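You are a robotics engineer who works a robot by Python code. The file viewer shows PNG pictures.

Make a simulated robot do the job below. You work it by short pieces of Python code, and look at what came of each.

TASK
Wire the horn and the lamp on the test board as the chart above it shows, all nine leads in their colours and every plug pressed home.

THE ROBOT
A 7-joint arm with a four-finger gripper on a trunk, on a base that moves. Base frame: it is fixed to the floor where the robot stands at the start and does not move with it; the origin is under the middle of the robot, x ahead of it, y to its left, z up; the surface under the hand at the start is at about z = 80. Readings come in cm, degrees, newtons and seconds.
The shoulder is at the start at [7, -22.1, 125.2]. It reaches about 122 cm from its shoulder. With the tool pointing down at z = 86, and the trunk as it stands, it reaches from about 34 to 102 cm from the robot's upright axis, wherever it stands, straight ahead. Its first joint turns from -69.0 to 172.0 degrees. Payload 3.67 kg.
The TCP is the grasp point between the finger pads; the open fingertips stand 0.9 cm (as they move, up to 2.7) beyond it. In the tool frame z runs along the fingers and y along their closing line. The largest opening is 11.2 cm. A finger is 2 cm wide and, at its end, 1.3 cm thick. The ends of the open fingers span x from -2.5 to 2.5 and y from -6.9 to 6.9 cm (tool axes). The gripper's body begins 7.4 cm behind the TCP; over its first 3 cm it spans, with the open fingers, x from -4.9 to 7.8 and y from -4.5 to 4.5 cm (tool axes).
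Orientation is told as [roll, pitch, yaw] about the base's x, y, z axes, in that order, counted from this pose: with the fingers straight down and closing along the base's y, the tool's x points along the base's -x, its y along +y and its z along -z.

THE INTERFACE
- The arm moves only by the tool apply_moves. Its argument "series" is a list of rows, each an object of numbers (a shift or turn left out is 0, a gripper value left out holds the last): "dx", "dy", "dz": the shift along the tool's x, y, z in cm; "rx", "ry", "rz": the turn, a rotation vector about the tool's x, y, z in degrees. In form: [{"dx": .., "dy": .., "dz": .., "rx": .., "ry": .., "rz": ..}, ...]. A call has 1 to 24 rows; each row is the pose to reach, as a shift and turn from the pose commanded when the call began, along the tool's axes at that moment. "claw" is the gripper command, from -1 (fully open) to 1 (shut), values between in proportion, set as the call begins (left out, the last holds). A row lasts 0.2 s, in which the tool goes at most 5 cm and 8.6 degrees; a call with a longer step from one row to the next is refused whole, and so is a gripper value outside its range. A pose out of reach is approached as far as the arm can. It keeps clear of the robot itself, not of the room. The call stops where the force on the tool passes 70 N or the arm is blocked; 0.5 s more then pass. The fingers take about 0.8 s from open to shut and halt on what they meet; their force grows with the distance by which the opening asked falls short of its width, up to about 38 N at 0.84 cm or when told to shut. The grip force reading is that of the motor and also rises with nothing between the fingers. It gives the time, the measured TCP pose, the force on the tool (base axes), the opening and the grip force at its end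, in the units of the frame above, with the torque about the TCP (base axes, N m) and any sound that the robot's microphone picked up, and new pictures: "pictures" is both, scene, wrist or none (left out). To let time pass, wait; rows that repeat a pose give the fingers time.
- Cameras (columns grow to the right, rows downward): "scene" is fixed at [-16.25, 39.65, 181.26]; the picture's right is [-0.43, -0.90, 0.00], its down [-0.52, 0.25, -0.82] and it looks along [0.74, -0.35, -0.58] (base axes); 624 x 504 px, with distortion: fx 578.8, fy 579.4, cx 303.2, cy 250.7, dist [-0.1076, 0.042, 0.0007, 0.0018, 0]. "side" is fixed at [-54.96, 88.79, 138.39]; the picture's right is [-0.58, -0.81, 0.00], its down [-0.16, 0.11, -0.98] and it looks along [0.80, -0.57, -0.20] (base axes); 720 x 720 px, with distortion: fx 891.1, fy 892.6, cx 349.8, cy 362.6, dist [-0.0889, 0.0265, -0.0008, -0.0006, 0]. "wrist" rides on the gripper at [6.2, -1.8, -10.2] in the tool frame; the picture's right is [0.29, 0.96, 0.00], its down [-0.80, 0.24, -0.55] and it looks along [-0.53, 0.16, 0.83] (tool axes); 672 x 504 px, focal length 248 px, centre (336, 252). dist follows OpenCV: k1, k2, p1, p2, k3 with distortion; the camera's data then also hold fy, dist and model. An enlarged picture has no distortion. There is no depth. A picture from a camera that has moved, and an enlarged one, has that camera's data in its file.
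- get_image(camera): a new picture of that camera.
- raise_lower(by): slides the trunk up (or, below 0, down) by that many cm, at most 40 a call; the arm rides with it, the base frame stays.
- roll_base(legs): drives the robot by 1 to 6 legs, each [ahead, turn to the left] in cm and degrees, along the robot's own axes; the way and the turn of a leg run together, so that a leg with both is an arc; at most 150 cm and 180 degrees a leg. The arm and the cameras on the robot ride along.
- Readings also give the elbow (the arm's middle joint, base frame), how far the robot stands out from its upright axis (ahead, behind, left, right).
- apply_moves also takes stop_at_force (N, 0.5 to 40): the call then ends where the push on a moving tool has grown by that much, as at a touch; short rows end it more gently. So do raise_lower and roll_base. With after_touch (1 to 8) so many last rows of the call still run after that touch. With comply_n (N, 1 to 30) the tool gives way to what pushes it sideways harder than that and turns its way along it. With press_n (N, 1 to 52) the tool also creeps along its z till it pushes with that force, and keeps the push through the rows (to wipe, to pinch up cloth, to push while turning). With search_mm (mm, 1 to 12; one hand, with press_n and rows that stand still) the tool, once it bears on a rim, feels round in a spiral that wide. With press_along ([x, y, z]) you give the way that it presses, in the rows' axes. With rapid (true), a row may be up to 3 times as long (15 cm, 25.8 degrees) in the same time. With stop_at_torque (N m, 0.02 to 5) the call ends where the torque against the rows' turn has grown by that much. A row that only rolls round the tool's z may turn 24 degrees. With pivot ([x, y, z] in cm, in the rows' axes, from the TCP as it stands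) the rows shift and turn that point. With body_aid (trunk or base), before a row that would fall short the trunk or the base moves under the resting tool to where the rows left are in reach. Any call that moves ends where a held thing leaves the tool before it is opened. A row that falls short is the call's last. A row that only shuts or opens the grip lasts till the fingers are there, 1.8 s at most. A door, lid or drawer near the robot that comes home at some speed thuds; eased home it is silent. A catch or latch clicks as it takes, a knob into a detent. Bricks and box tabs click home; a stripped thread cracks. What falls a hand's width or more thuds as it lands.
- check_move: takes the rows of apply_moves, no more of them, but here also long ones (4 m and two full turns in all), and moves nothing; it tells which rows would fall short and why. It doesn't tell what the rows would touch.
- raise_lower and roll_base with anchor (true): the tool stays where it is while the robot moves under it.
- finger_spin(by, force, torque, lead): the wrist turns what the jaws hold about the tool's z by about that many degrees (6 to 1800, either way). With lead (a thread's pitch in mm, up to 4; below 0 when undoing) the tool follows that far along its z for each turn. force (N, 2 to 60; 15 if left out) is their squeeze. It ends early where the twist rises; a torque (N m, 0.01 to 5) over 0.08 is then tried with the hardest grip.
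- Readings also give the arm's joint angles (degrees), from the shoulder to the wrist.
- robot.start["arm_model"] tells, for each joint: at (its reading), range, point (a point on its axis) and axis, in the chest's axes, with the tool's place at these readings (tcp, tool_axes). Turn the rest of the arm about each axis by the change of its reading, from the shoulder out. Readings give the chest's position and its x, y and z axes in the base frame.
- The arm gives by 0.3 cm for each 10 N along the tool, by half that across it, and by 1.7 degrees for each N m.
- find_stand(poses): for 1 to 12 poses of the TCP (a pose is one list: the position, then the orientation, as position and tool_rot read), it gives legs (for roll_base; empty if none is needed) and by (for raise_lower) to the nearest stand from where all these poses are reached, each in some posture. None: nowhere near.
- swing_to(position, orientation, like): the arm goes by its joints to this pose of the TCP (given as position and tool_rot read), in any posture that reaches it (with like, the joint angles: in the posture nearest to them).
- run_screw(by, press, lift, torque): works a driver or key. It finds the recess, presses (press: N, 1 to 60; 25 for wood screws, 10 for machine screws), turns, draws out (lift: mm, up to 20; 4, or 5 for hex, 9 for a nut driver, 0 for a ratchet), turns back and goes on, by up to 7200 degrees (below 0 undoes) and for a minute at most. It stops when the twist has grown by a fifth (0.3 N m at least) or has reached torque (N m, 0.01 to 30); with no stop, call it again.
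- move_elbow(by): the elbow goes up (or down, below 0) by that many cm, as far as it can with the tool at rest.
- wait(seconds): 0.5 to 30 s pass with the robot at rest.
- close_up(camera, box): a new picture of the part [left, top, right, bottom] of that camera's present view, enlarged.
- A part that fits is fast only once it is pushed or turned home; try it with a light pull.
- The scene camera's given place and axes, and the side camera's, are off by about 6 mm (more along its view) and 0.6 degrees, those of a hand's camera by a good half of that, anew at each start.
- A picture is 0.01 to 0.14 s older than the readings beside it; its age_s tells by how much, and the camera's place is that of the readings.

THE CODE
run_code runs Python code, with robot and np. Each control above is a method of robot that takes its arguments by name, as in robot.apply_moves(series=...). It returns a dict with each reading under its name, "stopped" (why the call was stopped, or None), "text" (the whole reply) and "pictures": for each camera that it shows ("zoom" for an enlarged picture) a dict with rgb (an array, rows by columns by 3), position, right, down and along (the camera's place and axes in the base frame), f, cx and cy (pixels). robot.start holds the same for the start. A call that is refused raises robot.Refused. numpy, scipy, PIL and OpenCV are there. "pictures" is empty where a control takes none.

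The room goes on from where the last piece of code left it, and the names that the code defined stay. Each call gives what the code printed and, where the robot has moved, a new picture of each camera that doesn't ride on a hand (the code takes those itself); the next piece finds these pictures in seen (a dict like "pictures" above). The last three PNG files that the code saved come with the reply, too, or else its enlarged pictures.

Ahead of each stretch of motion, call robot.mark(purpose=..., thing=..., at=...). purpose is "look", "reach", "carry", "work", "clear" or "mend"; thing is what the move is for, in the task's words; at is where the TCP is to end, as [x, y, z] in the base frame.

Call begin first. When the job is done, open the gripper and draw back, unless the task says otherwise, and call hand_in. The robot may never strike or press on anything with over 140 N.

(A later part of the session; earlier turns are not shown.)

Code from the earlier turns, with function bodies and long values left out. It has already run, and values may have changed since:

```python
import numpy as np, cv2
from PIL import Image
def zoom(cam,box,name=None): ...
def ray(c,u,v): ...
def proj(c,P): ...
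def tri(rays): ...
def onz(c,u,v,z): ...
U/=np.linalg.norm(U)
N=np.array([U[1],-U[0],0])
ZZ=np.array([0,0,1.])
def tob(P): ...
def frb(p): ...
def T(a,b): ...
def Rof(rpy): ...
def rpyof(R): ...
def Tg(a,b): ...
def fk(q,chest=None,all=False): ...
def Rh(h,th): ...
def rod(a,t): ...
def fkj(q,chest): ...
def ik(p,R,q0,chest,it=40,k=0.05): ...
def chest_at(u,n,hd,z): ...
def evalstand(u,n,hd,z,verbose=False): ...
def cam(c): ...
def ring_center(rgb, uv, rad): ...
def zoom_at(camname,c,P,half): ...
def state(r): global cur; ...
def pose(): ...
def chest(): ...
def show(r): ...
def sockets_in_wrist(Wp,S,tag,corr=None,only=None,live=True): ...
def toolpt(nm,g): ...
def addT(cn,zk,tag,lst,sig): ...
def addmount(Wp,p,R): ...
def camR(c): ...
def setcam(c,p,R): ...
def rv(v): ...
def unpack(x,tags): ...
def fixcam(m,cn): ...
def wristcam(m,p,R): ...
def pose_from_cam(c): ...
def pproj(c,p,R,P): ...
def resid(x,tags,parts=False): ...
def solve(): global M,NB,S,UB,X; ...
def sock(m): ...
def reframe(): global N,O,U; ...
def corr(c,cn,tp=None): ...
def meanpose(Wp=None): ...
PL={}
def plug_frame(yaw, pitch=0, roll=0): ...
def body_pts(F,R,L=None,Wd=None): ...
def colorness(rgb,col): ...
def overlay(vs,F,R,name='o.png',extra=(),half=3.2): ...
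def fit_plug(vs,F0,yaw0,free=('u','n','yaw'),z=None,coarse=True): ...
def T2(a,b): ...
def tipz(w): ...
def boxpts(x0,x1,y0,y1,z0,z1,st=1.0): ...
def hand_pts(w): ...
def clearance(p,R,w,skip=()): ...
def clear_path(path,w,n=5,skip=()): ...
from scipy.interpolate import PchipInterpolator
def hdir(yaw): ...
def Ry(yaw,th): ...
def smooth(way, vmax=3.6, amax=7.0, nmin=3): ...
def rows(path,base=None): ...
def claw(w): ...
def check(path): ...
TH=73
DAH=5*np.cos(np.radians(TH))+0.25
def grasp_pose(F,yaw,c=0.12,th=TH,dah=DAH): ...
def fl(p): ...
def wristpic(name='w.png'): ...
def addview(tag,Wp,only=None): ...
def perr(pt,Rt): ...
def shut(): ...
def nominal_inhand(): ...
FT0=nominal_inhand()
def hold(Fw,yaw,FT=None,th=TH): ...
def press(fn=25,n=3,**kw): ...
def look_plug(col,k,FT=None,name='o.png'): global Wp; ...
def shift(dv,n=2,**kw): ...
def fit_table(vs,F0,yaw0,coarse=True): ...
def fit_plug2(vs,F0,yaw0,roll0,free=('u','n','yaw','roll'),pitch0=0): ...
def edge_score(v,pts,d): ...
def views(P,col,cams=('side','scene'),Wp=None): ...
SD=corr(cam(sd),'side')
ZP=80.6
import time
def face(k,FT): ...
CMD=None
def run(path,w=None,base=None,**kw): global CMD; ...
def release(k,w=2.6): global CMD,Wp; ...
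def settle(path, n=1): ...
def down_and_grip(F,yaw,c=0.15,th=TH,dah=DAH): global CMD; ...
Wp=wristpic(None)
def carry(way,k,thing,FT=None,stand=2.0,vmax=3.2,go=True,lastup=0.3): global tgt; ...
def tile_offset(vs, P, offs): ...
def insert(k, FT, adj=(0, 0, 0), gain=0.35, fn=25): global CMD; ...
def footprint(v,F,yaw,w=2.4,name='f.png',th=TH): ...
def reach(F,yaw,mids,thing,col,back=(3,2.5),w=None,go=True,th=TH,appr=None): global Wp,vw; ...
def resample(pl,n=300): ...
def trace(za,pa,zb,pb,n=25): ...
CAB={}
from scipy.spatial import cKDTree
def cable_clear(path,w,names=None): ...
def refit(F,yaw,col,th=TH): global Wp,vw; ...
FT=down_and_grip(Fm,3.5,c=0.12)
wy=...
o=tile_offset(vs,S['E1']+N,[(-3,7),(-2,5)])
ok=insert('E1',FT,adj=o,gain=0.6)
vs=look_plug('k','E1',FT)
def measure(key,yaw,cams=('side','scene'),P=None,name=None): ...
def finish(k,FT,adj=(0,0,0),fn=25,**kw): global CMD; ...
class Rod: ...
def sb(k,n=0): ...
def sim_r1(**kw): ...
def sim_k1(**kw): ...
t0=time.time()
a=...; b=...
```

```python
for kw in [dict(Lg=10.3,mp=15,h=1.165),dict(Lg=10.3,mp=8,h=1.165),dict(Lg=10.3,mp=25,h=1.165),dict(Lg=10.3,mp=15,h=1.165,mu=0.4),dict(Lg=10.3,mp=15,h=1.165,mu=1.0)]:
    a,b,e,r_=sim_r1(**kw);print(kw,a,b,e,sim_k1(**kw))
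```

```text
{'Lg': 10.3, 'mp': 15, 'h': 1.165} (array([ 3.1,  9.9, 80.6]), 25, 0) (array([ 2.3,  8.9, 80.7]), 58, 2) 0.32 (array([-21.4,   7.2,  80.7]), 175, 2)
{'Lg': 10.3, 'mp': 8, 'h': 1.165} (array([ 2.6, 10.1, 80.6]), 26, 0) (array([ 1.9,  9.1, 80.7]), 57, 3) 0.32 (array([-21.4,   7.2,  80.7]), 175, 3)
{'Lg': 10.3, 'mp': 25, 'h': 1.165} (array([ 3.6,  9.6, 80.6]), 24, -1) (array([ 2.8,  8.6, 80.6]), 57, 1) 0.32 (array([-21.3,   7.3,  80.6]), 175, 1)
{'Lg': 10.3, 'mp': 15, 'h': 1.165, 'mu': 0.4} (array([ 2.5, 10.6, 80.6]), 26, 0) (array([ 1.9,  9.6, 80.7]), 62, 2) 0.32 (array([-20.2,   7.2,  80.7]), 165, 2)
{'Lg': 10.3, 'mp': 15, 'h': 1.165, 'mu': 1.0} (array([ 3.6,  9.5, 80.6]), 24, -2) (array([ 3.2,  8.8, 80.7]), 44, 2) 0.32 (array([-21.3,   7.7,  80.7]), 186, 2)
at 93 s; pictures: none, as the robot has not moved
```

```python
KW=dict(Lg=10.3,mp=20,h=1.165,mu=0.6)
LE={'r2':([-24.4,18.5,80.6],[22.4,18.8,80.6]),'b':([-15.1,22.4,80.6],[31.8,21,80.6]),'k3':([-25.1,25,80.6],[21.9,25,80.6]),'r3':([-11.5,27.2,80.6],[35.3,27.2,80.6]),'g':([-19.5,29.8,80.6],[27.5,29.5,80.6]),'y':([-11.5,32.8,80.6],[35.4,33.6,80.6])}
def hand_hit(r,end,dyaw=0):
    F,yw,pt=r.plug(end);pg,Rg=grasp_pose(frb(F),yw+dyaw);C=frb(resample(r.x,120));q=(C-pg)@Rg
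    ins=lambda x0,x1,y,z0,z1:np.maximum(np.maximum(np.maximum(x0-q[:,0],q[:,0]-x1),abs(q[:,1])-y),np.maximum(z0-q[:,2],q[:,2]-z1)).min()
    return dict(body=round(ins(-2.8,2.8,4.2,-13.8,-7.6),1),box=round(ins(-4.9,-2.8,2,-13.2,-9.4),1),ball=round(np.linalg.norm(q-[0,0,-22.2],axis=1).min()-4.7,1),ballpos=tob(pg+Rg@[0,0,-22.2]).round(0)[:2].tolist())
def trial(lead,end,k,mids=None,pr=True):
    A,B=LE[lead];r=Rod(A,B,**KW);r.step();P=np.array((A,B)[end]);y0=(180,0)[end];T=sb(k,4.2)
    if mids is None: mids=[((P+T)/2+[0,0,3],(y0+90)/2)]
    r.move(end,[(P,y0),(P+[-.5*(2*end-1),0,3],y0+(90-y0)*0.06)]+mids+[(T,90),(sb(k),90)])
    if pr: print(lead,'LR'[end],k,r.plug(1-end),hand_hit(r,1-end))
    return r
for lead,ks in [('r2',['F1','F2','BI','R30']),('r3',['F1','F2','BI','R30']),('y',['BO','R86']),('g',['SO','L+']),('b',['H+']),('k3',['E2'])]:
    for end in(1,0):
        for k in ks: trial(lead,end,k)
```

```text
r2 R F1 (array([-26. ,  18.7,  80.7]), 192, 4) {'body': np.float64(-0.5), 'box': np.float64(-1.0), 'ball': np.float64(3.5), 'ballpos': [-2.0, 14.0]}
r2 R F2 (array([-25.8,  18.7,  80.7]), 192, 4) {'body': np.float64(0.3), 'box': np.float64(-0.6), 'ball': np.float64(1.9), 'ballpos': [-2.0, 14.0]}
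r2 R BI (array([-25.2,  18.7,  80.7]), 187, 3) {'body': np.float64(1.5), 'box': np.float64(0.1), 'ball': np.float64(-1.0), 'ballpos': [-1.0, 16.0]}
r2 R R30 (array([-21.3,  18.2,  80.6]), 194, 0) {'body': np.float64(-0.1), 'box': np.float64(-0.6), 'ball': np.float64(-3.6), 'ballpos': [3.0, 12.0]}
r2 L F1 (array([ 9.7, 18.4, 80.6]), 345, 0) {'body': np.float64(-0.1), 'box': np.float64(-0.6), 'ball': np.float64(-3.7), 'ballpos': [-14.0, 12.0]}
r2 L F2 (array([13.7, 18.5, 80.6]), 345, 0) {'body': np.float64(-0.1), 'box': np.float64(-0.6), 'ball': np.float64(-3.7), 'ballpos': [-10.0, 12.0]}
r2 L BI (array([22.8, 19.2, 80.6]), 348, 1) {'body': np.float64(0.9), 'box': np.float64(-0.6), 'ball': np.float64(-2.8), 'ballpos': [-1.0, 14.0]}
r2 L R30 (array([23.7, 19. , 80.7]), 350, 3) {'body': np.float64(1.0), 'box': np.float64(-0.1), 'ball': np.float64(0.2), 'ballpos': [-1.0, 15.0]}
r3 R F1 (array([-12.1,  30. ,  80.7]), 249, 3) {'body': np.float64(1.9), 'box': np.float64(0.8), 'ball': np.float64(7.9), 'ballpos': [-3.0, 7.0]}
r3 R F2 (array([-13.1,  28.8,  80.7]), 225, 3) {'body': np.float64(1.6), 'box': np.float64(1.0), 'ball': np.float64(8.3), 'ballpos': [4.0, 11.0]}
r3 R BI (array([-13.1,  28. ,  80.7]), 202, 4) {'body': np.float64(0.7), 'box': np.float64(0.3), 'ball': np.float64(5.2), 'ballpos': [10.0, 19.0]}
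r3 R R30 (array([-11.9,  28.5,  80.6]), 216, 1) {'body': np.float64(0.9), 'box': np.float64(-0.6), 'ball': np.float64(-3.0), 'ballpos': [8.0, 14.0]}
r3 L F1 (array([ 7.3, 23.5, 80.6]), 335, 0) {'body': np.float64(-0.2), 'box': np.float64(-0.5), 'ball': np.float64(-3.4), 'ballpos': [-15.0, 13.0]}
r3 L F2 (array([11.2, 23.8, 80.6]), 334, 0) {'body': np.float64(-0.2), 'box': np.float64(-0.5), 'ball': np.float64(-3.5), 'ballpos': [-11.0, 13.0]}
r3 L BI (array([23.1, 24.8, 80.6]), 332, 0) {'body': np.float64(-0.2), 'box': np.float64(-0.5), 'ball': np.float64(-3.5), 'ballpos': [1.0, 13.0]}
r3 L R30 (array([34.3, 27.2, 80.6]), 326, -1) {'body': np.float64(-0.3), 'box': np.float64(-0.5), 'ball': np.float64(-3.4), 'ballpos': [14.0, 13.0]}
y R BO (array([-11.6,  34.8,  80.7]), 241, 2) {'body': np.float64(1.0), 'box': np.float64(-0.4), 'ball': np.float64(-3.2), 'ballpos': [0.0, 13.0]}
y R R86 (array([-8.5, 31.3, 80.6]), 225, -1) {'body': np.float64(-0.2), 'box': np.float64(-0.5), 'ball': np.float64(-3.4), 'ballpos': [9.0, 14.0]}
y L BO (array([23.7, 29.1, 80.6]), 321, -1) {'body': np.float64(-0.2), 'box': np.float64(-0.5), 'ball': np.float64(-3.4), 'ballpos': [4.0, 14.0]}
y L R86 (array([33.1, 32.4, 80.6]), 312, -1) {'body': np.float64(-0.3), 'box': np.float64(-0.4), 'ball': np.float64(-3.3), 'ballpos': [17.0, 14.0]}
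g R SO (array([-27.6,  28.6,  80.6]), 165, 1) {'body': np.float64(2.1), 'box': np.float64(1.2), 'ball': np.float64(10.2), 'ballpos': [-4.0, 35.0]}
g R L+ (array([-26.3,  28.7,  80.6]), 167, 1) {'body': np.float64(2.1), 'box': np.float64(1.0), 'ball': np.float64(9.3), 'ballpos': [-2.0, 34.0]}
g L SO (array([14.9, 28.1, 80.6]), 334, 1) {'body': np.float64(2.1), 'box': np.float64(0.9), 'ball': np.float64(4.3), 'ballpos': [-7.0, 17.0]}
g L L+ (array([22.3, 29.1, 80.6]), 333, 1) {'body': np.float64(2.1), 'box': np.float64(0.9), 'ball': np.float64(4.4), 'ballpos': [0.0, 18.0]}
b R H+ (array([-13.7,  22.7,  80.6]), 194, 1) {'body': np.float64(2.1), 'box': np.float64(0.9), 'ball': np.float64(4.5), 'ballpos': [10.0, 17.0]}
b L H+ (array([38.6, 17.7, 80.6]), 56, 1) {'body': np.float64(2.1), 'box': np.float64(1.3), 'ball': np.float64(10.4), 'ballpos': [25.0, 38.0]}
k3 R E2 (array([-26.6,  25.3,  80.6]), 188, 1) {'body': np.float64(2.1), 'box': np.float64(1.0), 'ball': np.float64(5.4), 'ballpos': [-2.0, 22.0]}
k3 L E2 (array([27.9, 23.2, 80.6]), 27, 1) {'body': np.float64(2.1), 'box': np.float64(0.9), 'ball': np.float64(9.1), 'ballpos': [6.0, 34.0]}
at 93 s; pictures: none, as the robot has not moved
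```

```python
def final_loop(lead,end,k1,k2):
    r=trial(lead,end,k1,pr=False);F,yw,_=r.plug(1-end);yw=yw-360 if yw>270 else yw;T=sb(k2,4.2)
    r.move(1-end,[(F,yw),(F+[0,0,3],yw),((F+T)/2+[0,0,3],(yw+90)/2),(T,90),(sb(k2),90)]);return frb(r.x[3:-3])
SIM={'F1R30':final_loop('r2',0,'R30','F1'),'F2BI':final_loop('r3',1,'BI','F2'),'k3':final_loop('k3',1,'E2','R85'),'b':final_loop('b',1,'H+','R87'),'g':final_loop('g',1,'L+','SO')}
for k,v in SIM.items(): print(k,tob(v)[::4].round(0).astype(int).tolist())
def pen(C,p,R):
    q=(resample(C,150)-p)@R
    ins=lambda x0,x1,y,z0,z1:np.maximum(np.maximum(np.maximum(x0-q[:,0],q[:,0]-x1),abs(q[:,1])-y),np.maximum(z0-q[:,2],q[:,2]-z1)).min()
    return dict(fing=round(float(ins(-2.5,2.5,2.6,-7.6,2.6)),1),body=round(float(ins(-2.8,2.8,4.2,-13.8,-7.6)),1),cam=round(float(np.linalg.norm(q-[6.4,-2,-10.8],axis=1).min()-1.9),1),neck=round(float(ins(-3.3,3.3,3.3,-18,-13.8)),1),ball=round(float(np.linalg.norm(q-[0,0,-22.2],axis=1).min()-4.7),1))
for k in('SO','L+','E2'): print(k,pen(SIM['F1R30'],*hold(S[k],90)))
for nm,C in(('r1',CAB['r1']),('g',SIM['g'])): print('r2L',nm,pen(C,*grasp_pose(frb(LE['r2'][0]),180)),pen(C,*grasp_pose(frb(LE['r2'][0]),168)))
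for nm in('k3','b'): print('r2R',nm,pen(SIM[nm],*grasp_pose(frb([23.7,19,80.6]),-5)))
```

```text
F1R30 [[9, 3, 101], [7, 8, 100], [4, 10, 98], [0, 12, 97], [-5, 12, 96], [-9, 12, 96], [-14, 11, 97], [-17, 9, 99], [-20, 6, 101]]
F2BI [[-16, 3, 101], [-17, 8, 100], [-17, 11, 97], [-15, 14, 93], [-11, 16, 91], [-7, 15, 92], [-4, 13, 95], [-4, 10, 98], [-4, 6, 101]]
k3 [[17, 3, 101], [17, 8, 100], [18, 12, 97], [17, 15, 94], [16, 17, 90], [13, 16, 86], [10, 14, 84], [7, 10, 84], [6, 6, 85]]
b [[21, 3, 101], [21, 8, 100], [21, 12, 98], [21, 16, 96], [21, 18, 92], [21, 18, 87], [22, 15, 84], [22, 10, 84], [22, 6, 85]]
g [[-18, 3, 85], [-19, 8, 85], [-19, 12, 83], [-18, 16, 81], [-14, 19, 80], [-10, 18, 81], [-8, 14, 82], [-8, 10, 84], [-10, 6, 85]]
SO {'fing': 3.3, 'body': 2.7, 'cam': 2.3, 'neck': 3.4, 'ball': 9.7}
L+ {'fing': 2.9, 'body': 1.8, 'cam': -1.1, 'neck': 3.0, 'ball': 7.9}
E2 {'fing': 3.2, 'body': 2.6, 'cam': -0.4, 'neck': 3.4, 'ball': 9.6}
r2L r1 {'fing': -0.9, 'body': -0.5, 'cam': 2.3, 'neck': 2.4, 'ball': 7.8} {'fing': 1.0, 'body': -0.2, 'cam': 4.5, 'neck': 3.0, 'ball': 9.1}
r2L g {'fing': 0.1, 'body': 1.6, 'cam': 10.5, 'neck': 1.5, 'ball': 7.2} {'fing': 0.5, 'body': 2.1, 'cam': 11.0, 'neck': 3.0, 'ball': 9.1}
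r2R k3 {'fing': -0.6, 'body': -1.4, 'cam': 3.0, 'neck': 2.0, 'ball': 7.2}
r2R b {'fing': -0.3, 'body': 5.6, 'cam': 7.1, 'neck': 9.9, 'ball': 17.1}
at 93 s; pictures: none, as the robot has not moved
```

```python
Fr,yr,a=measure('r2L',180,name='o2.png')
for mids in ([([-20,23,88],165),([-5,21,98],125),([6,12,102],98)],[([-21,23,87],168),([-8,23,96],135),([7,14,101],100)]):
    trial('r2',0,'R30',mids=mids)
release('E1',2.8)
yw=171;Fv=Fr-hdir(yr)*0.5+hdir(yw)*0.5
pg,Rg=grasp_pose(Fv,yw,c=0.15);p,R=CMD
way=[(p,R),(p+N*3+ZZ*2.5,R),(frb([-2,20,93]),Ry(120,TH)),(pg+ZZ*5+N*4.5+U*5,Ry(yw-12,TH)),(pg+ZZ*1.6+N*0.3,Rg)]
path=settle(smooth(way));print(len(path),clear_path(path[2:],2.8),cable_clear(path,2.8));check(path)
```

```text
r2L {'u': -24.51, 'n': 18.59, 'dz': 0.0, 'yaw': 179.6, 'pitch': 0.0, 'roll': 5.85, 'z': 80.62} 0.49
r2 L R30 (array([23. , 18. , 80.7]), 14, 4) {'body': np.float64(0.2), 'box': np.float64(0.1), 'ball': np.float64(5.2), 'ballpos': [-1.0, 24.0]}
r2 L R30 (array([23. , 18.1, 80.7]), 10, 4) {'body': np.float64(-0.0), 'box': np.float64(0.1), 'ball': np.float64(4.3), 'ballpos': [-1.0, 22.0]}
t 93.5 stop None tcp_b [ 2.06  3.74 88.29] rot [0.8, 72.8, -137.7] F(u,n,z) [-0.8  0.1 -0.2] w 2.77 gf 0.1 q [79.9, 33.6, 67.5, 103.3, -23.0, 32.3, 109.1] elbow [ 23.  63. 116.] {}
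18 [('finger/table', (1.74, 15)), ('knuckle/table', (2.87, 15)), ('box/table', (2.97, 15)), ('finger/plugE1', (4.4, 0)), ('body/table', (4.45, 15))] [('r1/body', (0.0, 15)), ('r1/knuckle', (0.1, 15)), ('r1/finger', (1.8, 16)), ('r1/box', (4.1, 17)), ('r1/neck', (4.4, 17))]
every row is in reach
at 94 s; pictures: scene, side, o2.png
```

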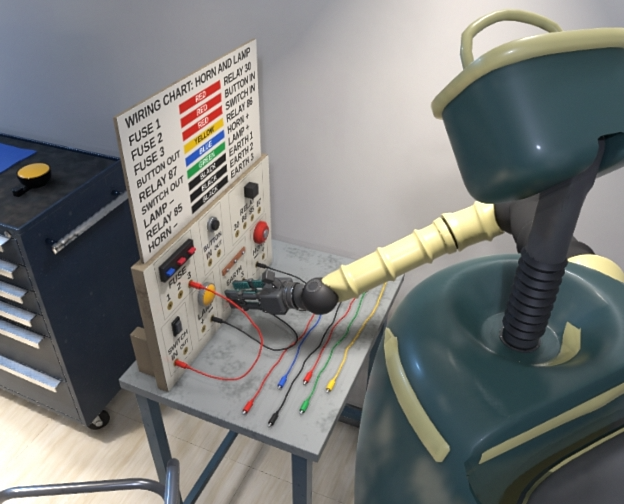

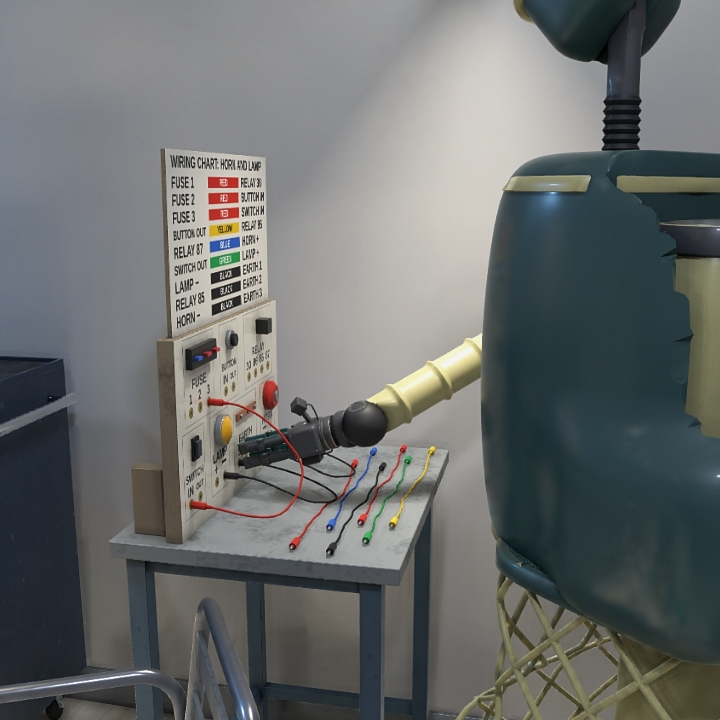

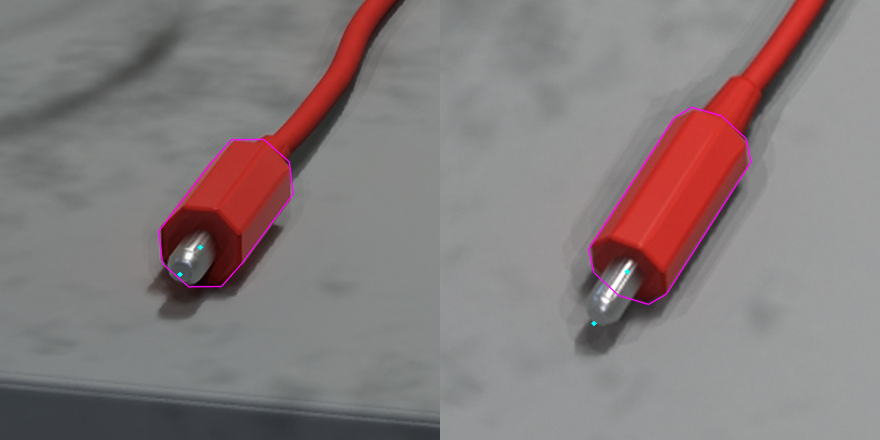

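```python
robot.mark(purpose='reach',thing='second red lead',at=fl(pg))
r=run(path)
F2,y2=refit(Fr,180,'r')
```

```text
t 97.5 stop None tcp_b [-21.26  19.32  85.04] rot [0.1, 73.2, -57.7] F(u,n,z) [-0.7 -0.3  0.3] w 2.77 gf 0.1 q [60.9, 32.4, 89.4, 99.6, -39.8, -50.6, 88.8] elbow [ 19.  65. 103.] {}
   meas-cmd [-0.21 -0.04  0.13] [-0.1  0.2  0. ]
{'u': -24.56, 'n': 18.6, 'dz': 0.0, 'yaw': 179.31, 'pitch': 0.0, 'roll': -6.45, 'z': 80.62} 0.68 moved [-0.05  0.01  0.  ]
at 98 s; pictures: scene, side, w.png, o.png
```

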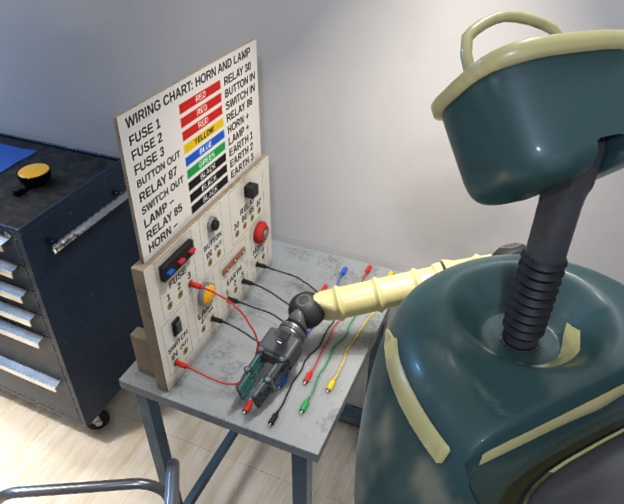

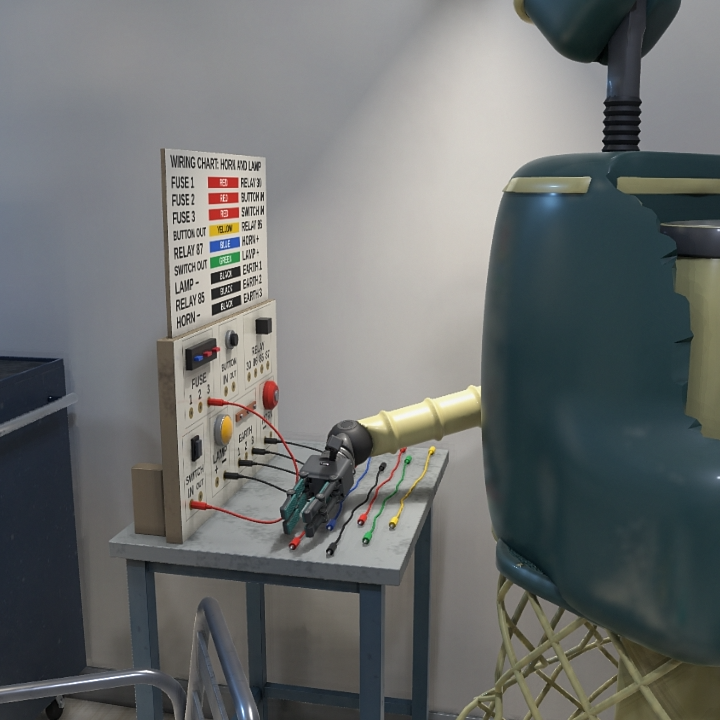

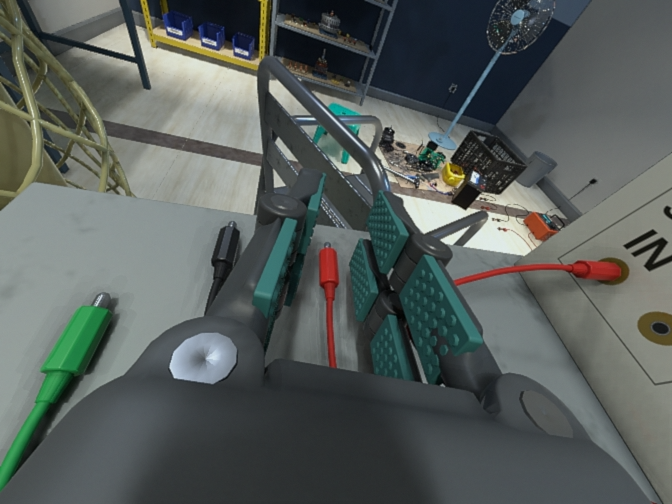

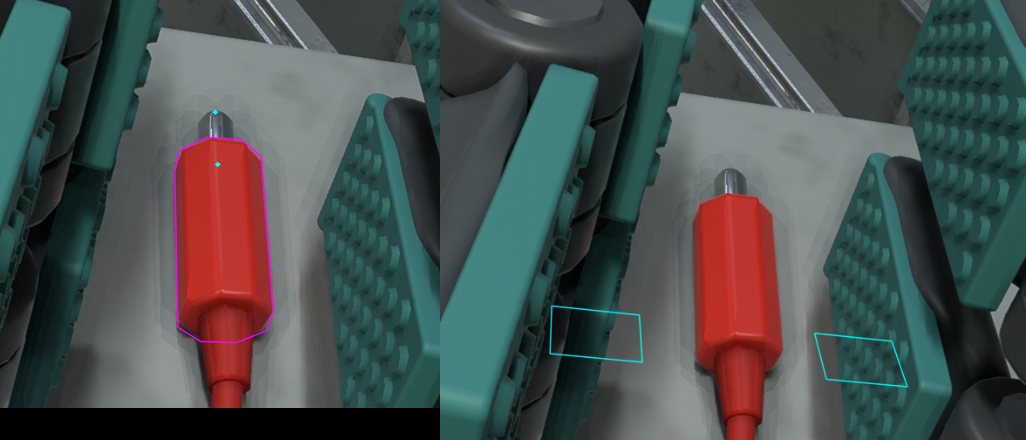

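```python
def down_and_grip(F,yaw,c=0.15,th=TH,dah=DAH,gain=0.55):
    global CMD
    pg,Rg=grasp_pose(F,yaw,c=c,th=th,dah=dah);base=CMD;pg=pg-gain*(meanpose(Wp)[0]-CMD[0])
    path=[(base[0]+(pg-base[0])*np.array([a,a,b]),Rg) for a,b in((.7,.35),(1,.75),(1,1))]
    r=run(path);r=shut()
    p,R=meanpose(wristpic(None));Ft=R.T@(F-p);Ft[1]=0;print('in hand',Ft.round(2),'nominal',FT0.round(2));return Ft
Fv=F2-hdir(y2)*0.5+hdir(yw)*0.5
FT=down_and_grip(Fv,yw)
if 1.0<cur['gripper_width']<1.5:
    wy=[([-24,20,83],170),([-19,23,88],163),([-5,21,98],125),([6,12,102],98)]
    pth=carry(wy,'R30','',FT,go=False,lastup=0.1);print(cable_clear(pth,1.2))
    carry(wy,'R30','red lead to RELAY 30',FT,lastup=0.1)
    vs=look_plug('r','R30',FT)
    Image.fromarray(zoom('side',[200,370,440,570])['rgb']).save('z1.png')
```

```text
t 98.4 stop None tcp_b [-21.03  18.94  83.46] rot [0.0, 73.2, -57.8] F(u,n,z) [-0.4 -0.   0.4] w 2.77 gf 0.0 q [60.2, 31.7, 88.9, 97.6, -39.4, -51.0, 87.1] elbow [ 19.  65. 102.] {}
   meas-cmd [-0.03 -0.14  0.25] [-0.1  0.2  0. ]
t 99.0 stop None tcp_b [-21.02  18.96  83.46] rot [0.1, 73.2, -57.7] F(u,n,z) [-0.3  0.1  0.5] w 1.26 gf 38.2 q [60.1, 31.7, 88.9, 97.6, -39.4, -51.0, 87.1] elbow [ 19.  65. 102.] {}
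in hand [-1.64  0.    4.24] nominal [-1.54  0.    4.13]
20 [('finger/board', (2.36, 17)), ('finger/relay', (3.37, 17)), ('knuckle/relay', (4.07, 17)), ('finger/table', (5.14, 0)), ('finger/bar', (5.5, 17))]
every row is in reach
[('r1/knuckle', (-0.0, 0)), ('r1/body', (0.3, 0)), ('r1/finger', (2.8, 0)), ('r1/cam', (4.6, 0)), ('r1/neck', (4.7, 0))]
20 [('finger/board', (2.36, 17)), ('finger/relay', (3.37, 17)), ('knuckle/relay', (4.07, 17)), ('finger/table', (5.14, 0)), ('finger/bar', (5.5, 17))]
t 103.5 stop None tcp_b [  9.22   5.6  104.08] rot [-0.2, 72.9, -139.0] F(u,n,z) [ 0.6 -0.5 -1. ] w 1.26 gf 37.4 q [106.5, 35.9, 51.2, 108.6, -20.6, 27.4, 126.0] elbow [ 24.  65. 135.] {}
   meas-cmd [0.22 0.03 0.09] [-0.1 -0.1  0.1]
face [ 0.19  2.08 -0.04]
at 104 s; pictures: scene, side, o.png, z1.png
```

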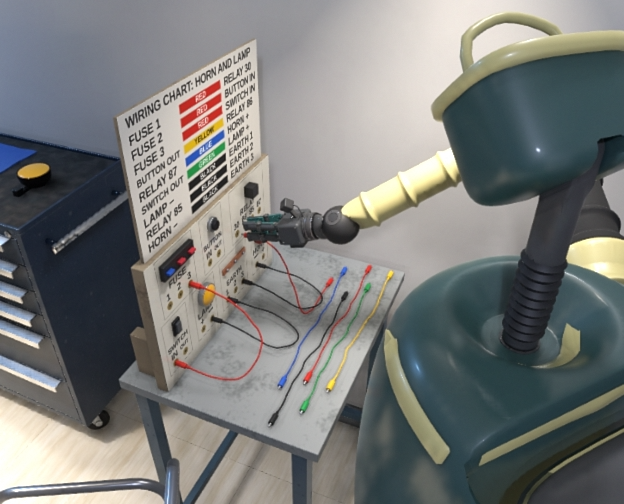

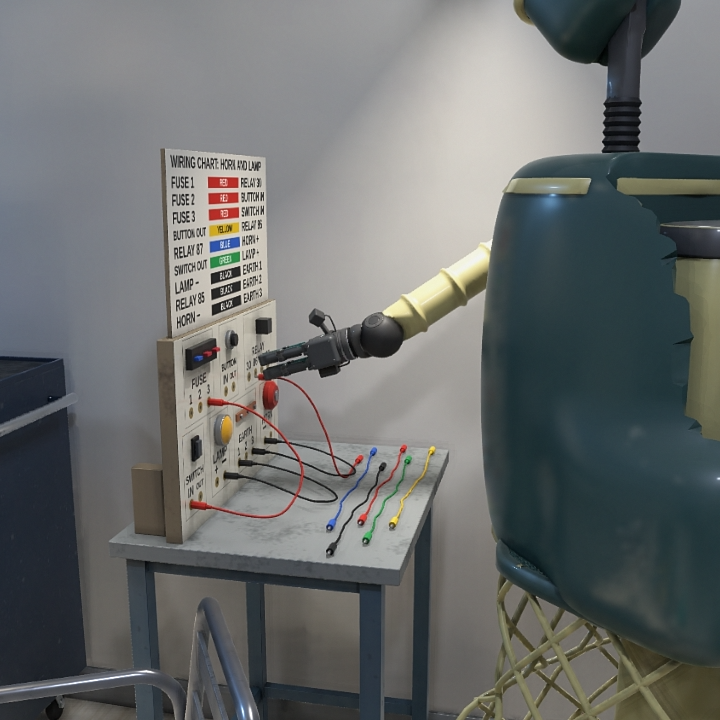

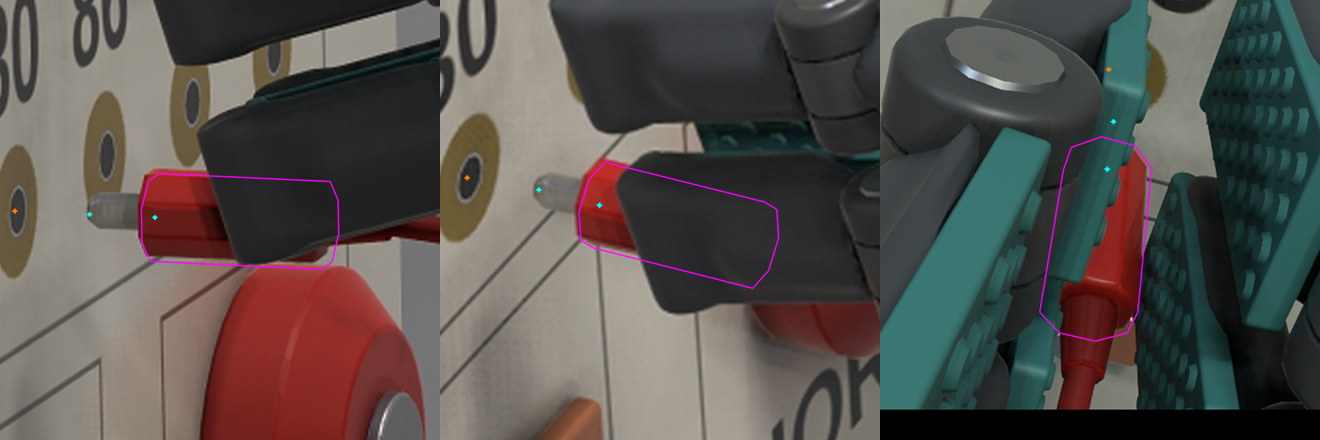

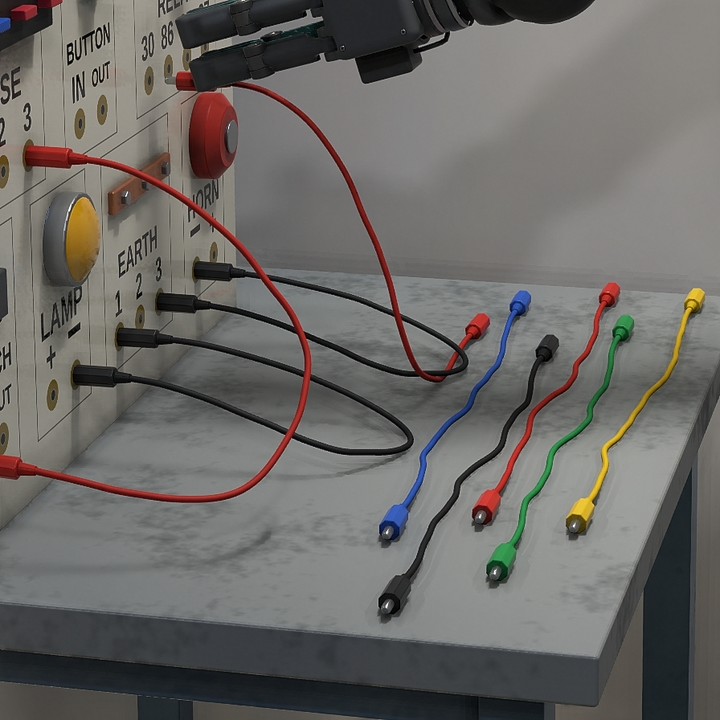

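```python
o=tile_offset(vs,S['R30']+N,[(-4,-3),(-5,-3)]);print(o.round(2))
ok=insert('R30',FT,adj=o,gain=0.6);print(ok)
vs=look_plug('r','R30',FT)
Fr,yr,a=measure('r2R',-8,P=onz(SD,359,460,ZP),name='o2.png')
Image.fromarray(zoom('scene',[230,220,400,360])['rgb']).save('z1.png')
```

```text
[-0.02 -0.06  0.05]
t 105.0 stop None tcp_b [  8.96   4.19 103.97] rot [-0.2, 72.6, -139.0] F(u,n,z) [ 1.6  3.  -0.6] w 1.26 gf 38.0 q [106.3, 34.2, 51.4, 107.1, -19.5, 27.2, 125.9] elbow [ 24.  64. 135.] {}
   meas-cmd [0.05 0.25 0.01] [-0.1 -0.4  0.1]
face [-0.06  0.58  0.01]
t 106.0 stop None tcp_b [  9.     3.48 104.04] rot [-0.3, 72.1, -139.0] F(u,n,z) [ 0.9 13.4  0. ] w 1.26 gf 37.7 q [106.4, 33.4, 51.5, 106.1, -18.8, 26.5, 125.9] elbow [ 23.  63. 135.] {}
['mean force: [-6.51, -6.52, -0.45]', 'heard: snap']
face [-0.03 -0.11  0.05]
t 107.2 stop None tcp_b [  8.98   3.7  103.99] rot [-0.2, 73.5, -139.0] F(u,n,z) [ 0.3 -6.  -1.1] w 1.26 gf 37.8 q [105.3, 34.3, 52.5, 106.5, -20.4, 27.3, 125.9] elbow [ 23.  64. 135.] {}
{'mean force': [5.33, 4.01, -0.73]}
pull -6.7 face [-0.04  0.04  0.08]
True
face [-0.02  0.11 -0.01]
r2R {'u': 25.6, 'n': 19.04, 'dz': 0.0, 'yaw': 0.48, 'pitch': 0.0, 'roll': 29.52, 'z': 80.64} 0.64
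at 107 s; pictures: scene, side, o.png, o2.png, z1.png
```

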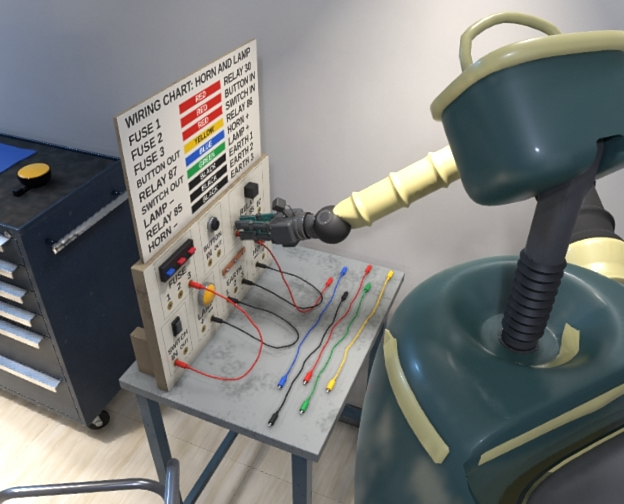

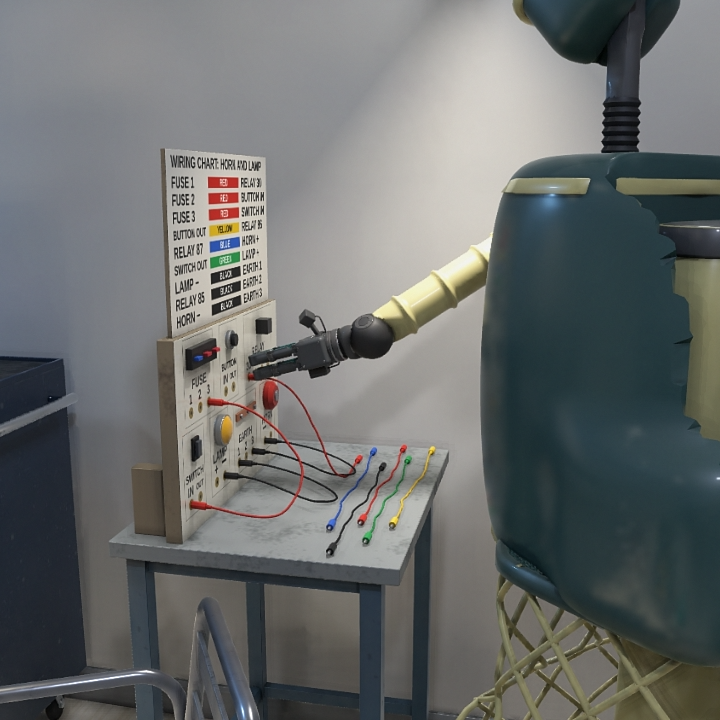

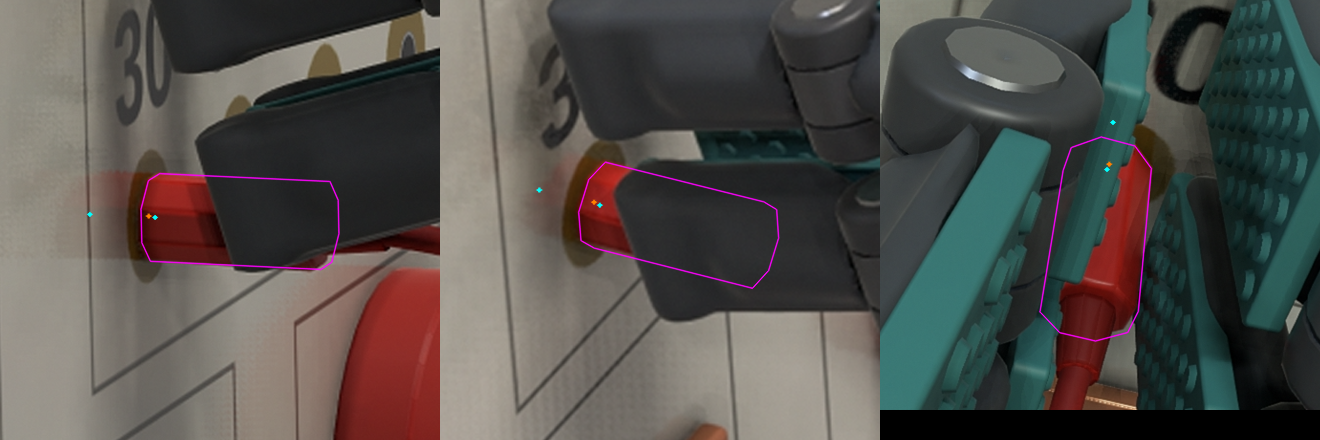

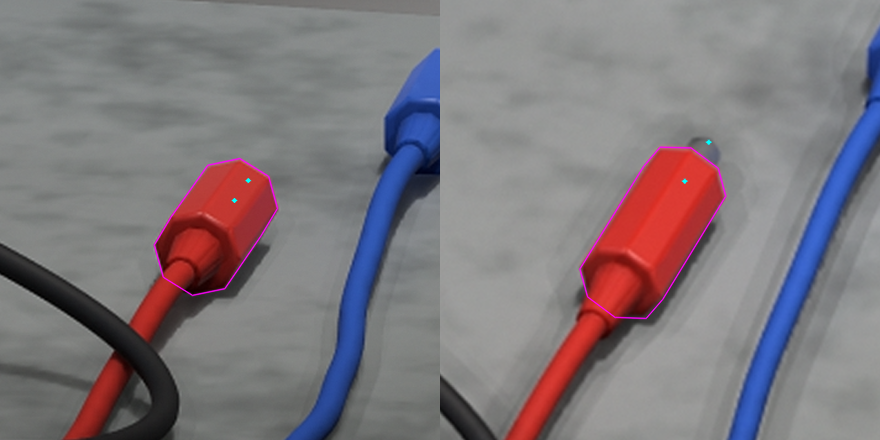

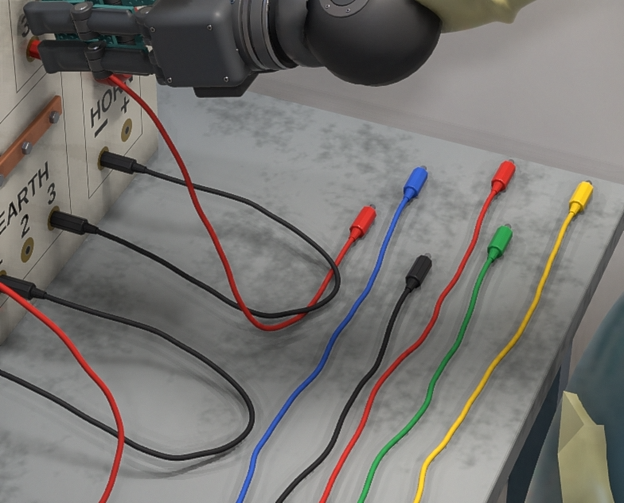

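```python
def finish(k,FT,adj=(0,0,0),fn=25,**kw):
    global CMD
    CMD=None
    r=press(fn,**kw);f=face(k,FT)+adj;print('face',f.round(2));snap='snap' in r['text']
    if not snap:
        r=press(fn+5);f=face(k,FT)+adj;print('face',f.round(2));snap='snap' in r['text']
    if not snap: print('NO SNAP');return False
    fnow=np.dot(r['contact_force'],N);stiff=22 if tob(S[k])[0]<-15 else 25
    r=shift(N*(fnow+5)/stiff,n=2,hold=2);pull=np.dot(r['mean force'],N);print('pull',round(pull,1),'face',(face(k,FT)+adj).round(2))
    return pull<-1.5
za=corr(zoom('side',[200,370,440,570]),'side');zb=corr(zoom('scene',[230,220,400,360]),'scene')
def snap_poly(z,pl,col):
    return pl
Image.fromarray(za['rgb']).save('z1.png')
```

```text
at 107 s; pictures: z1.png
```

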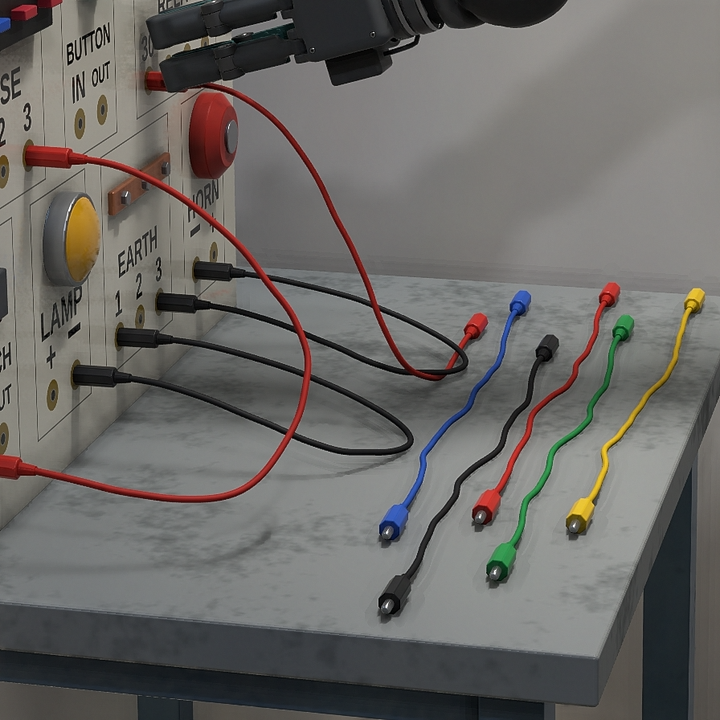

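```python
CAB['r2']=trace(za,[(215,88),(250,102),(290,138),(320,185),(350,245),(372,300),(392,345),(410,370),(432,378),(450,365),(467,340)],zb,[(112,78),(140,102),(172,148),(195,205),(218,262),(238,303),(255,324),(280,325),(305,310),(330,278),(354,238)])
print(tob(CAB['r2']).round(1)[::2])
for y_ in(0,5,10): print(y_,pen(CAB['r2'][:17],*grasp_pose(Fr,y_)))
release('R30',2.1)
yw=4
mids=[([15,20,101],62)]
path=reach(Fr,yw,mids,'','r',go=False,appr=ZZ*5.5+N*2.5-U*0.5);CAB['r2']=CAB['r2'][:17];print(cable_clear(path[2:],2.1))
```

```text
[[  8.8   5.8 100.6]
 [  8.5   8.6  99.2]
 [  7.9  10.9  97. ]
 [  6.7  12.8  94.7]
 [  5.7  14.4  92.2]
 [  5.5  15.7  89.3]
 [  5.8  16.9  86.3]
 [  7.3  17.7  83.6]
 [  9.8  18.3  81.7]
 [ 12.8  18.8  80.7]
 [ 15.9  19.1  80.5]
 [ 19.1  19.2  80.6]
 [ 22.3  18.9  80.2]]
0 {'fing': 3.7, 'body': 1.0, 'cam': 6.4, 'neck': -1.2, 'ball': 0.9}
5 {'fing': 3.6, 'body': 0.8, 'cam': 6.7, 'neck': -0.0, 'ball': 2.3}
10 {'fing': 3.4, 'body': 0.7, 'cam': 7.2, 'neck': 1.0, 'ball': 3.8}
t 108.1 stop None tcp_b [  8.98   3.78 103.98] rot [-0.2, 73.4, -139.1] F(u,n,z) [-0.3 -0.8 -0.1] w 2.07 gf 0.0 q [105.4, 34.3, 52.4, 106.6, -20.3, 27.3, 125.9] elbow [ 24.  64. 134.] {}
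20 [('finger/table', (1.74, 17)), ('knuckle/table', (2.87, 17)), ('box/table', (2.97, 17)), ('finger/relay', (3.67, 0)), ('finger/plugR30', (4.12, 0))]
every row is in reach
[('r2/box', (0.8, 17)), ('r2/neck', (1.1, 17)), ('r2/body', (1.8, 17)), ('r2/ball', (2.2, 17)), ('r2/finger', (2.7, 0))]
at 108 s; pictures: scene, side
```

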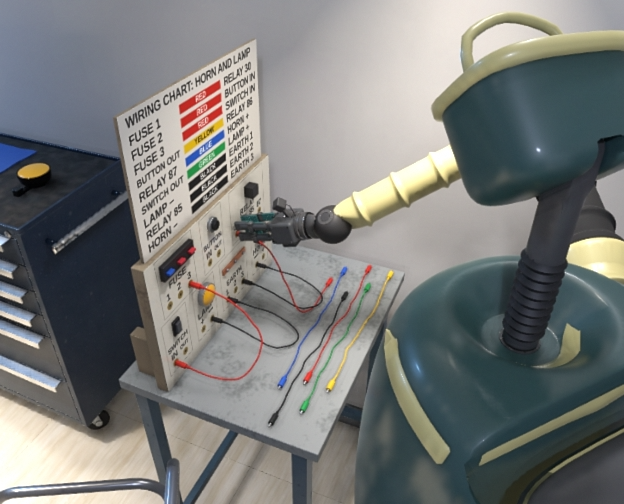

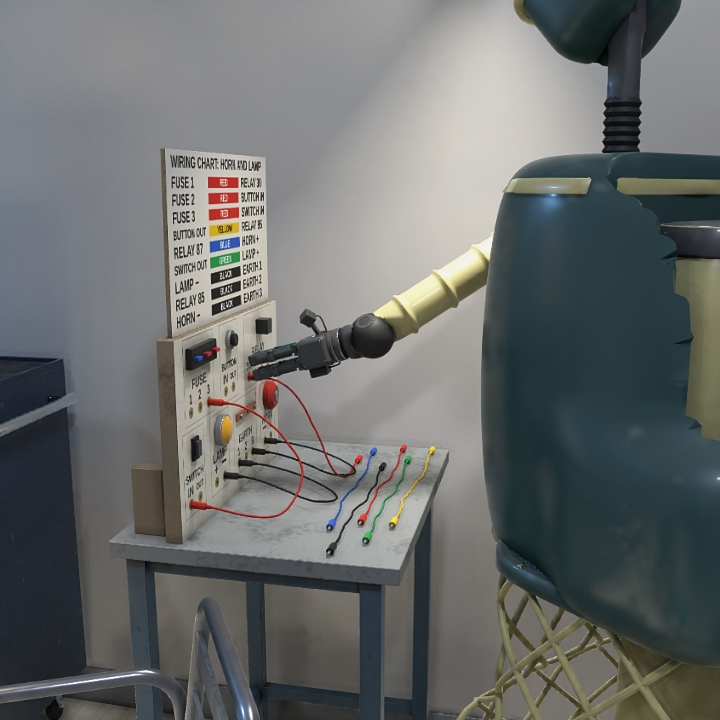

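```python
F2,y2=reach(Fr,yw,mids,'second red lead, second plug','r',appr=ZZ*5.5+N*2.5-U*0.5)
```

```text
20 [('finger/table', (1.74, 17)), ('knuckle/table', (2.87, 17)), ('box/table', (2.97, 17)), ('finger/relay', (3.67, 0)), ('finger/plugR30', (4.12, 0))]
t 112.6 stop None tcp_b [22.02 19.25 84.98] rot [1.5, 72.8, 137.0] F(u,n,z) [-0.  -0.3  0.9] w 2.07 gf 0.0 q [86.4, 23.9, 55.0, 96.3, 24.2, 103.1, 133.9] elbow [ 20.  55. 120.] {}
   meas-cmd [-0.09 -0.03  0.07] [ 0.1 -0.2 -0.5]
{'u': 25.6, 'n': 19.01, 'dz': 0.0, 'yaw': -0.16, 'pitch': 0.0, 'roll': -8.17, 'z': 80.63} 0.48 moved [-0.   -0.03 -0.02]
at 113 s; pictures: scene, side, w.png, o.png
```

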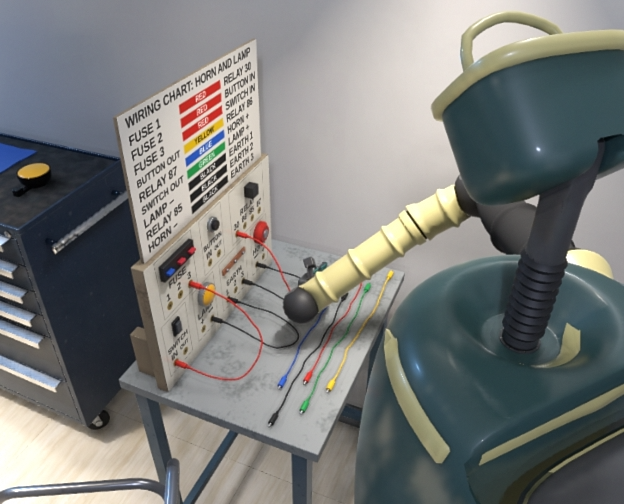

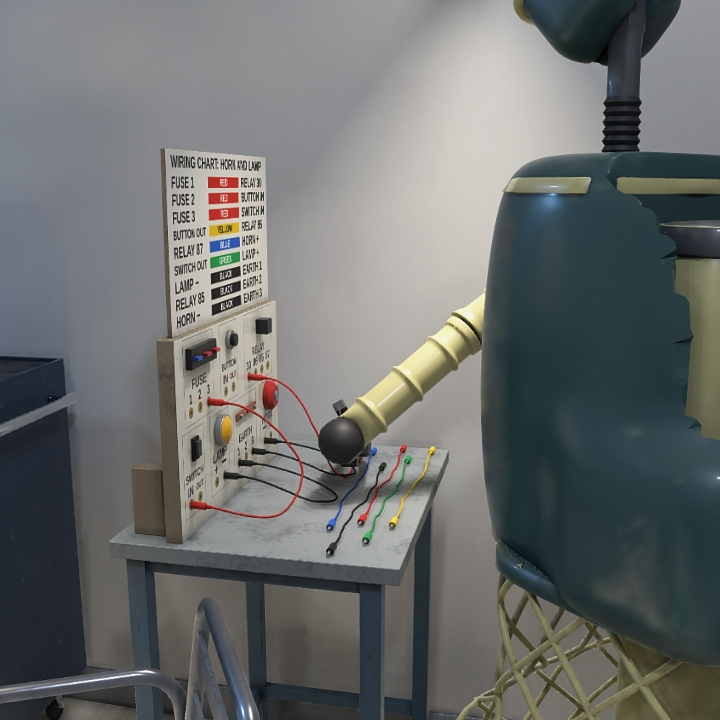

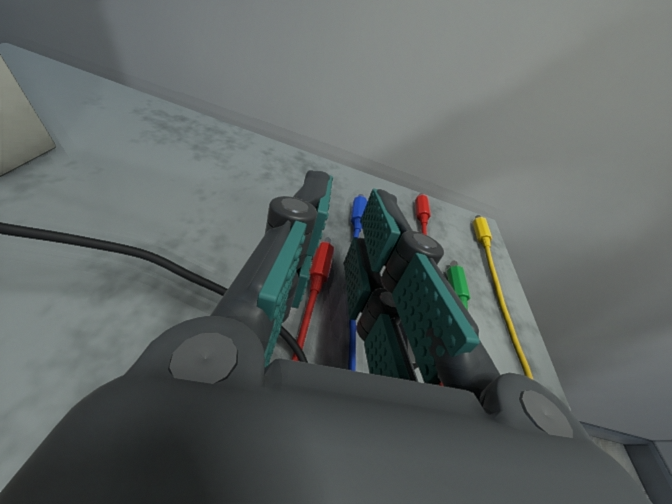

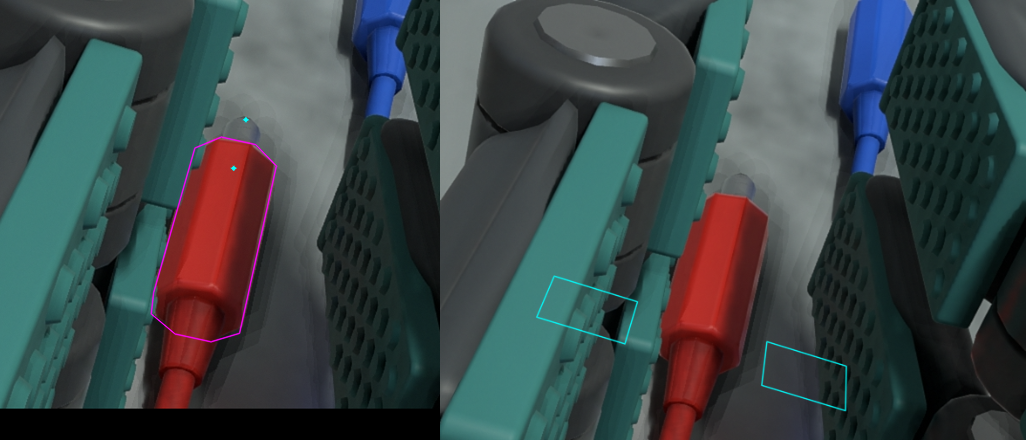

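```python
FT=down_and_grip(F2-0.25*N,3.5,c=0.15)
if 1.0<cur['gripper_width']<1.5:
    wy=[([25,21,83],8),([20,25,88],25),([6,21,100],65),([-13,11,104.5],88)]
    pth=carry(wy,'F1','',FT,go=False,lastup=0.8);print(cable_clear(pth,1.2,['r1']))
    carry(wy,'F1','red lead to FUSE 1',FT,lastup=0.8)
    vs=look_plug('r','F1',FT)
    Image.fromarray(zoom('side',[180,350,440,570])['rgb']).save('z1.png')
```

```text
t 113.6 stop None tcp_b [22.15 19.06 83.37] rot [1.0, 73.1, 136.0] F(u,n,z) [-0.5  0.7  0.5] w 2.07 gf 0.1 q [85.1, 22.9, 54.8, 94.2, 23.7, 102.9, 134.6] elbow [ 20.  54. 119.] {}
   meas-cmd [0.   0.07 0.05] [ 0.1  0.1 -0.3]
t 114.4 stop None tcp_b [22.18 19.06 83.33] rot [0.9, 73.1, 136.0] F(u,n,z) [-0.6  0.4 -0.1] w 1.27 gf 37.8 q [85.0, 22.9, 54.8, 94.2, 23.7, 102.9, 134.6] elbow [ 20.  54. 119.] {}
in hand [-1.58  0.    4.09] nominal [-1.54  0.    4.13]
23 [('finger/board', (2.23, 20)), ('finger/fuse', (2.71, 19)), ('knuckle/fuse', (3.89, 20)), ('finger/switch', (4.49, 20)), ('finger/table', (4.65, 0))]
every row is in reach
[('r1/finger', (4.6, 17)), ('r1/knuckle', (5.5, 22)), ('r1/body', (7.3, 22)), ('r1/ball', (9.1, 0)), ('r1/box', (9.2, 22))]
23 [('finger/board', (2.23, 20)), ('finger/fuse', (2.71, 19)), ('knuckle/fuse', (3.89, 20)), ('finger/switch', (4.49, 20)), ('finger/table', (4.65, 0))]
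t 119.4 stop None tcp_b [-20.68   5.37 103.75] rot [-0.3, 72.6, -139.1] F(u,n,z) [ 0.9 -0.6 -0.7] w 1.27 gf 38.1 q [108.4, 11.0, 53.7, 122.4, -1.3, 59.7, 123.1] elbow [ 13.  47. 139.] {}
   meas-cmd [-0.18 -0.08 -0.13] [-0.1 -0.4  0.1]
face [-0.13  1.92 -0.12]
at 119 s; pictures: scene, side, o.png, z1.png
```

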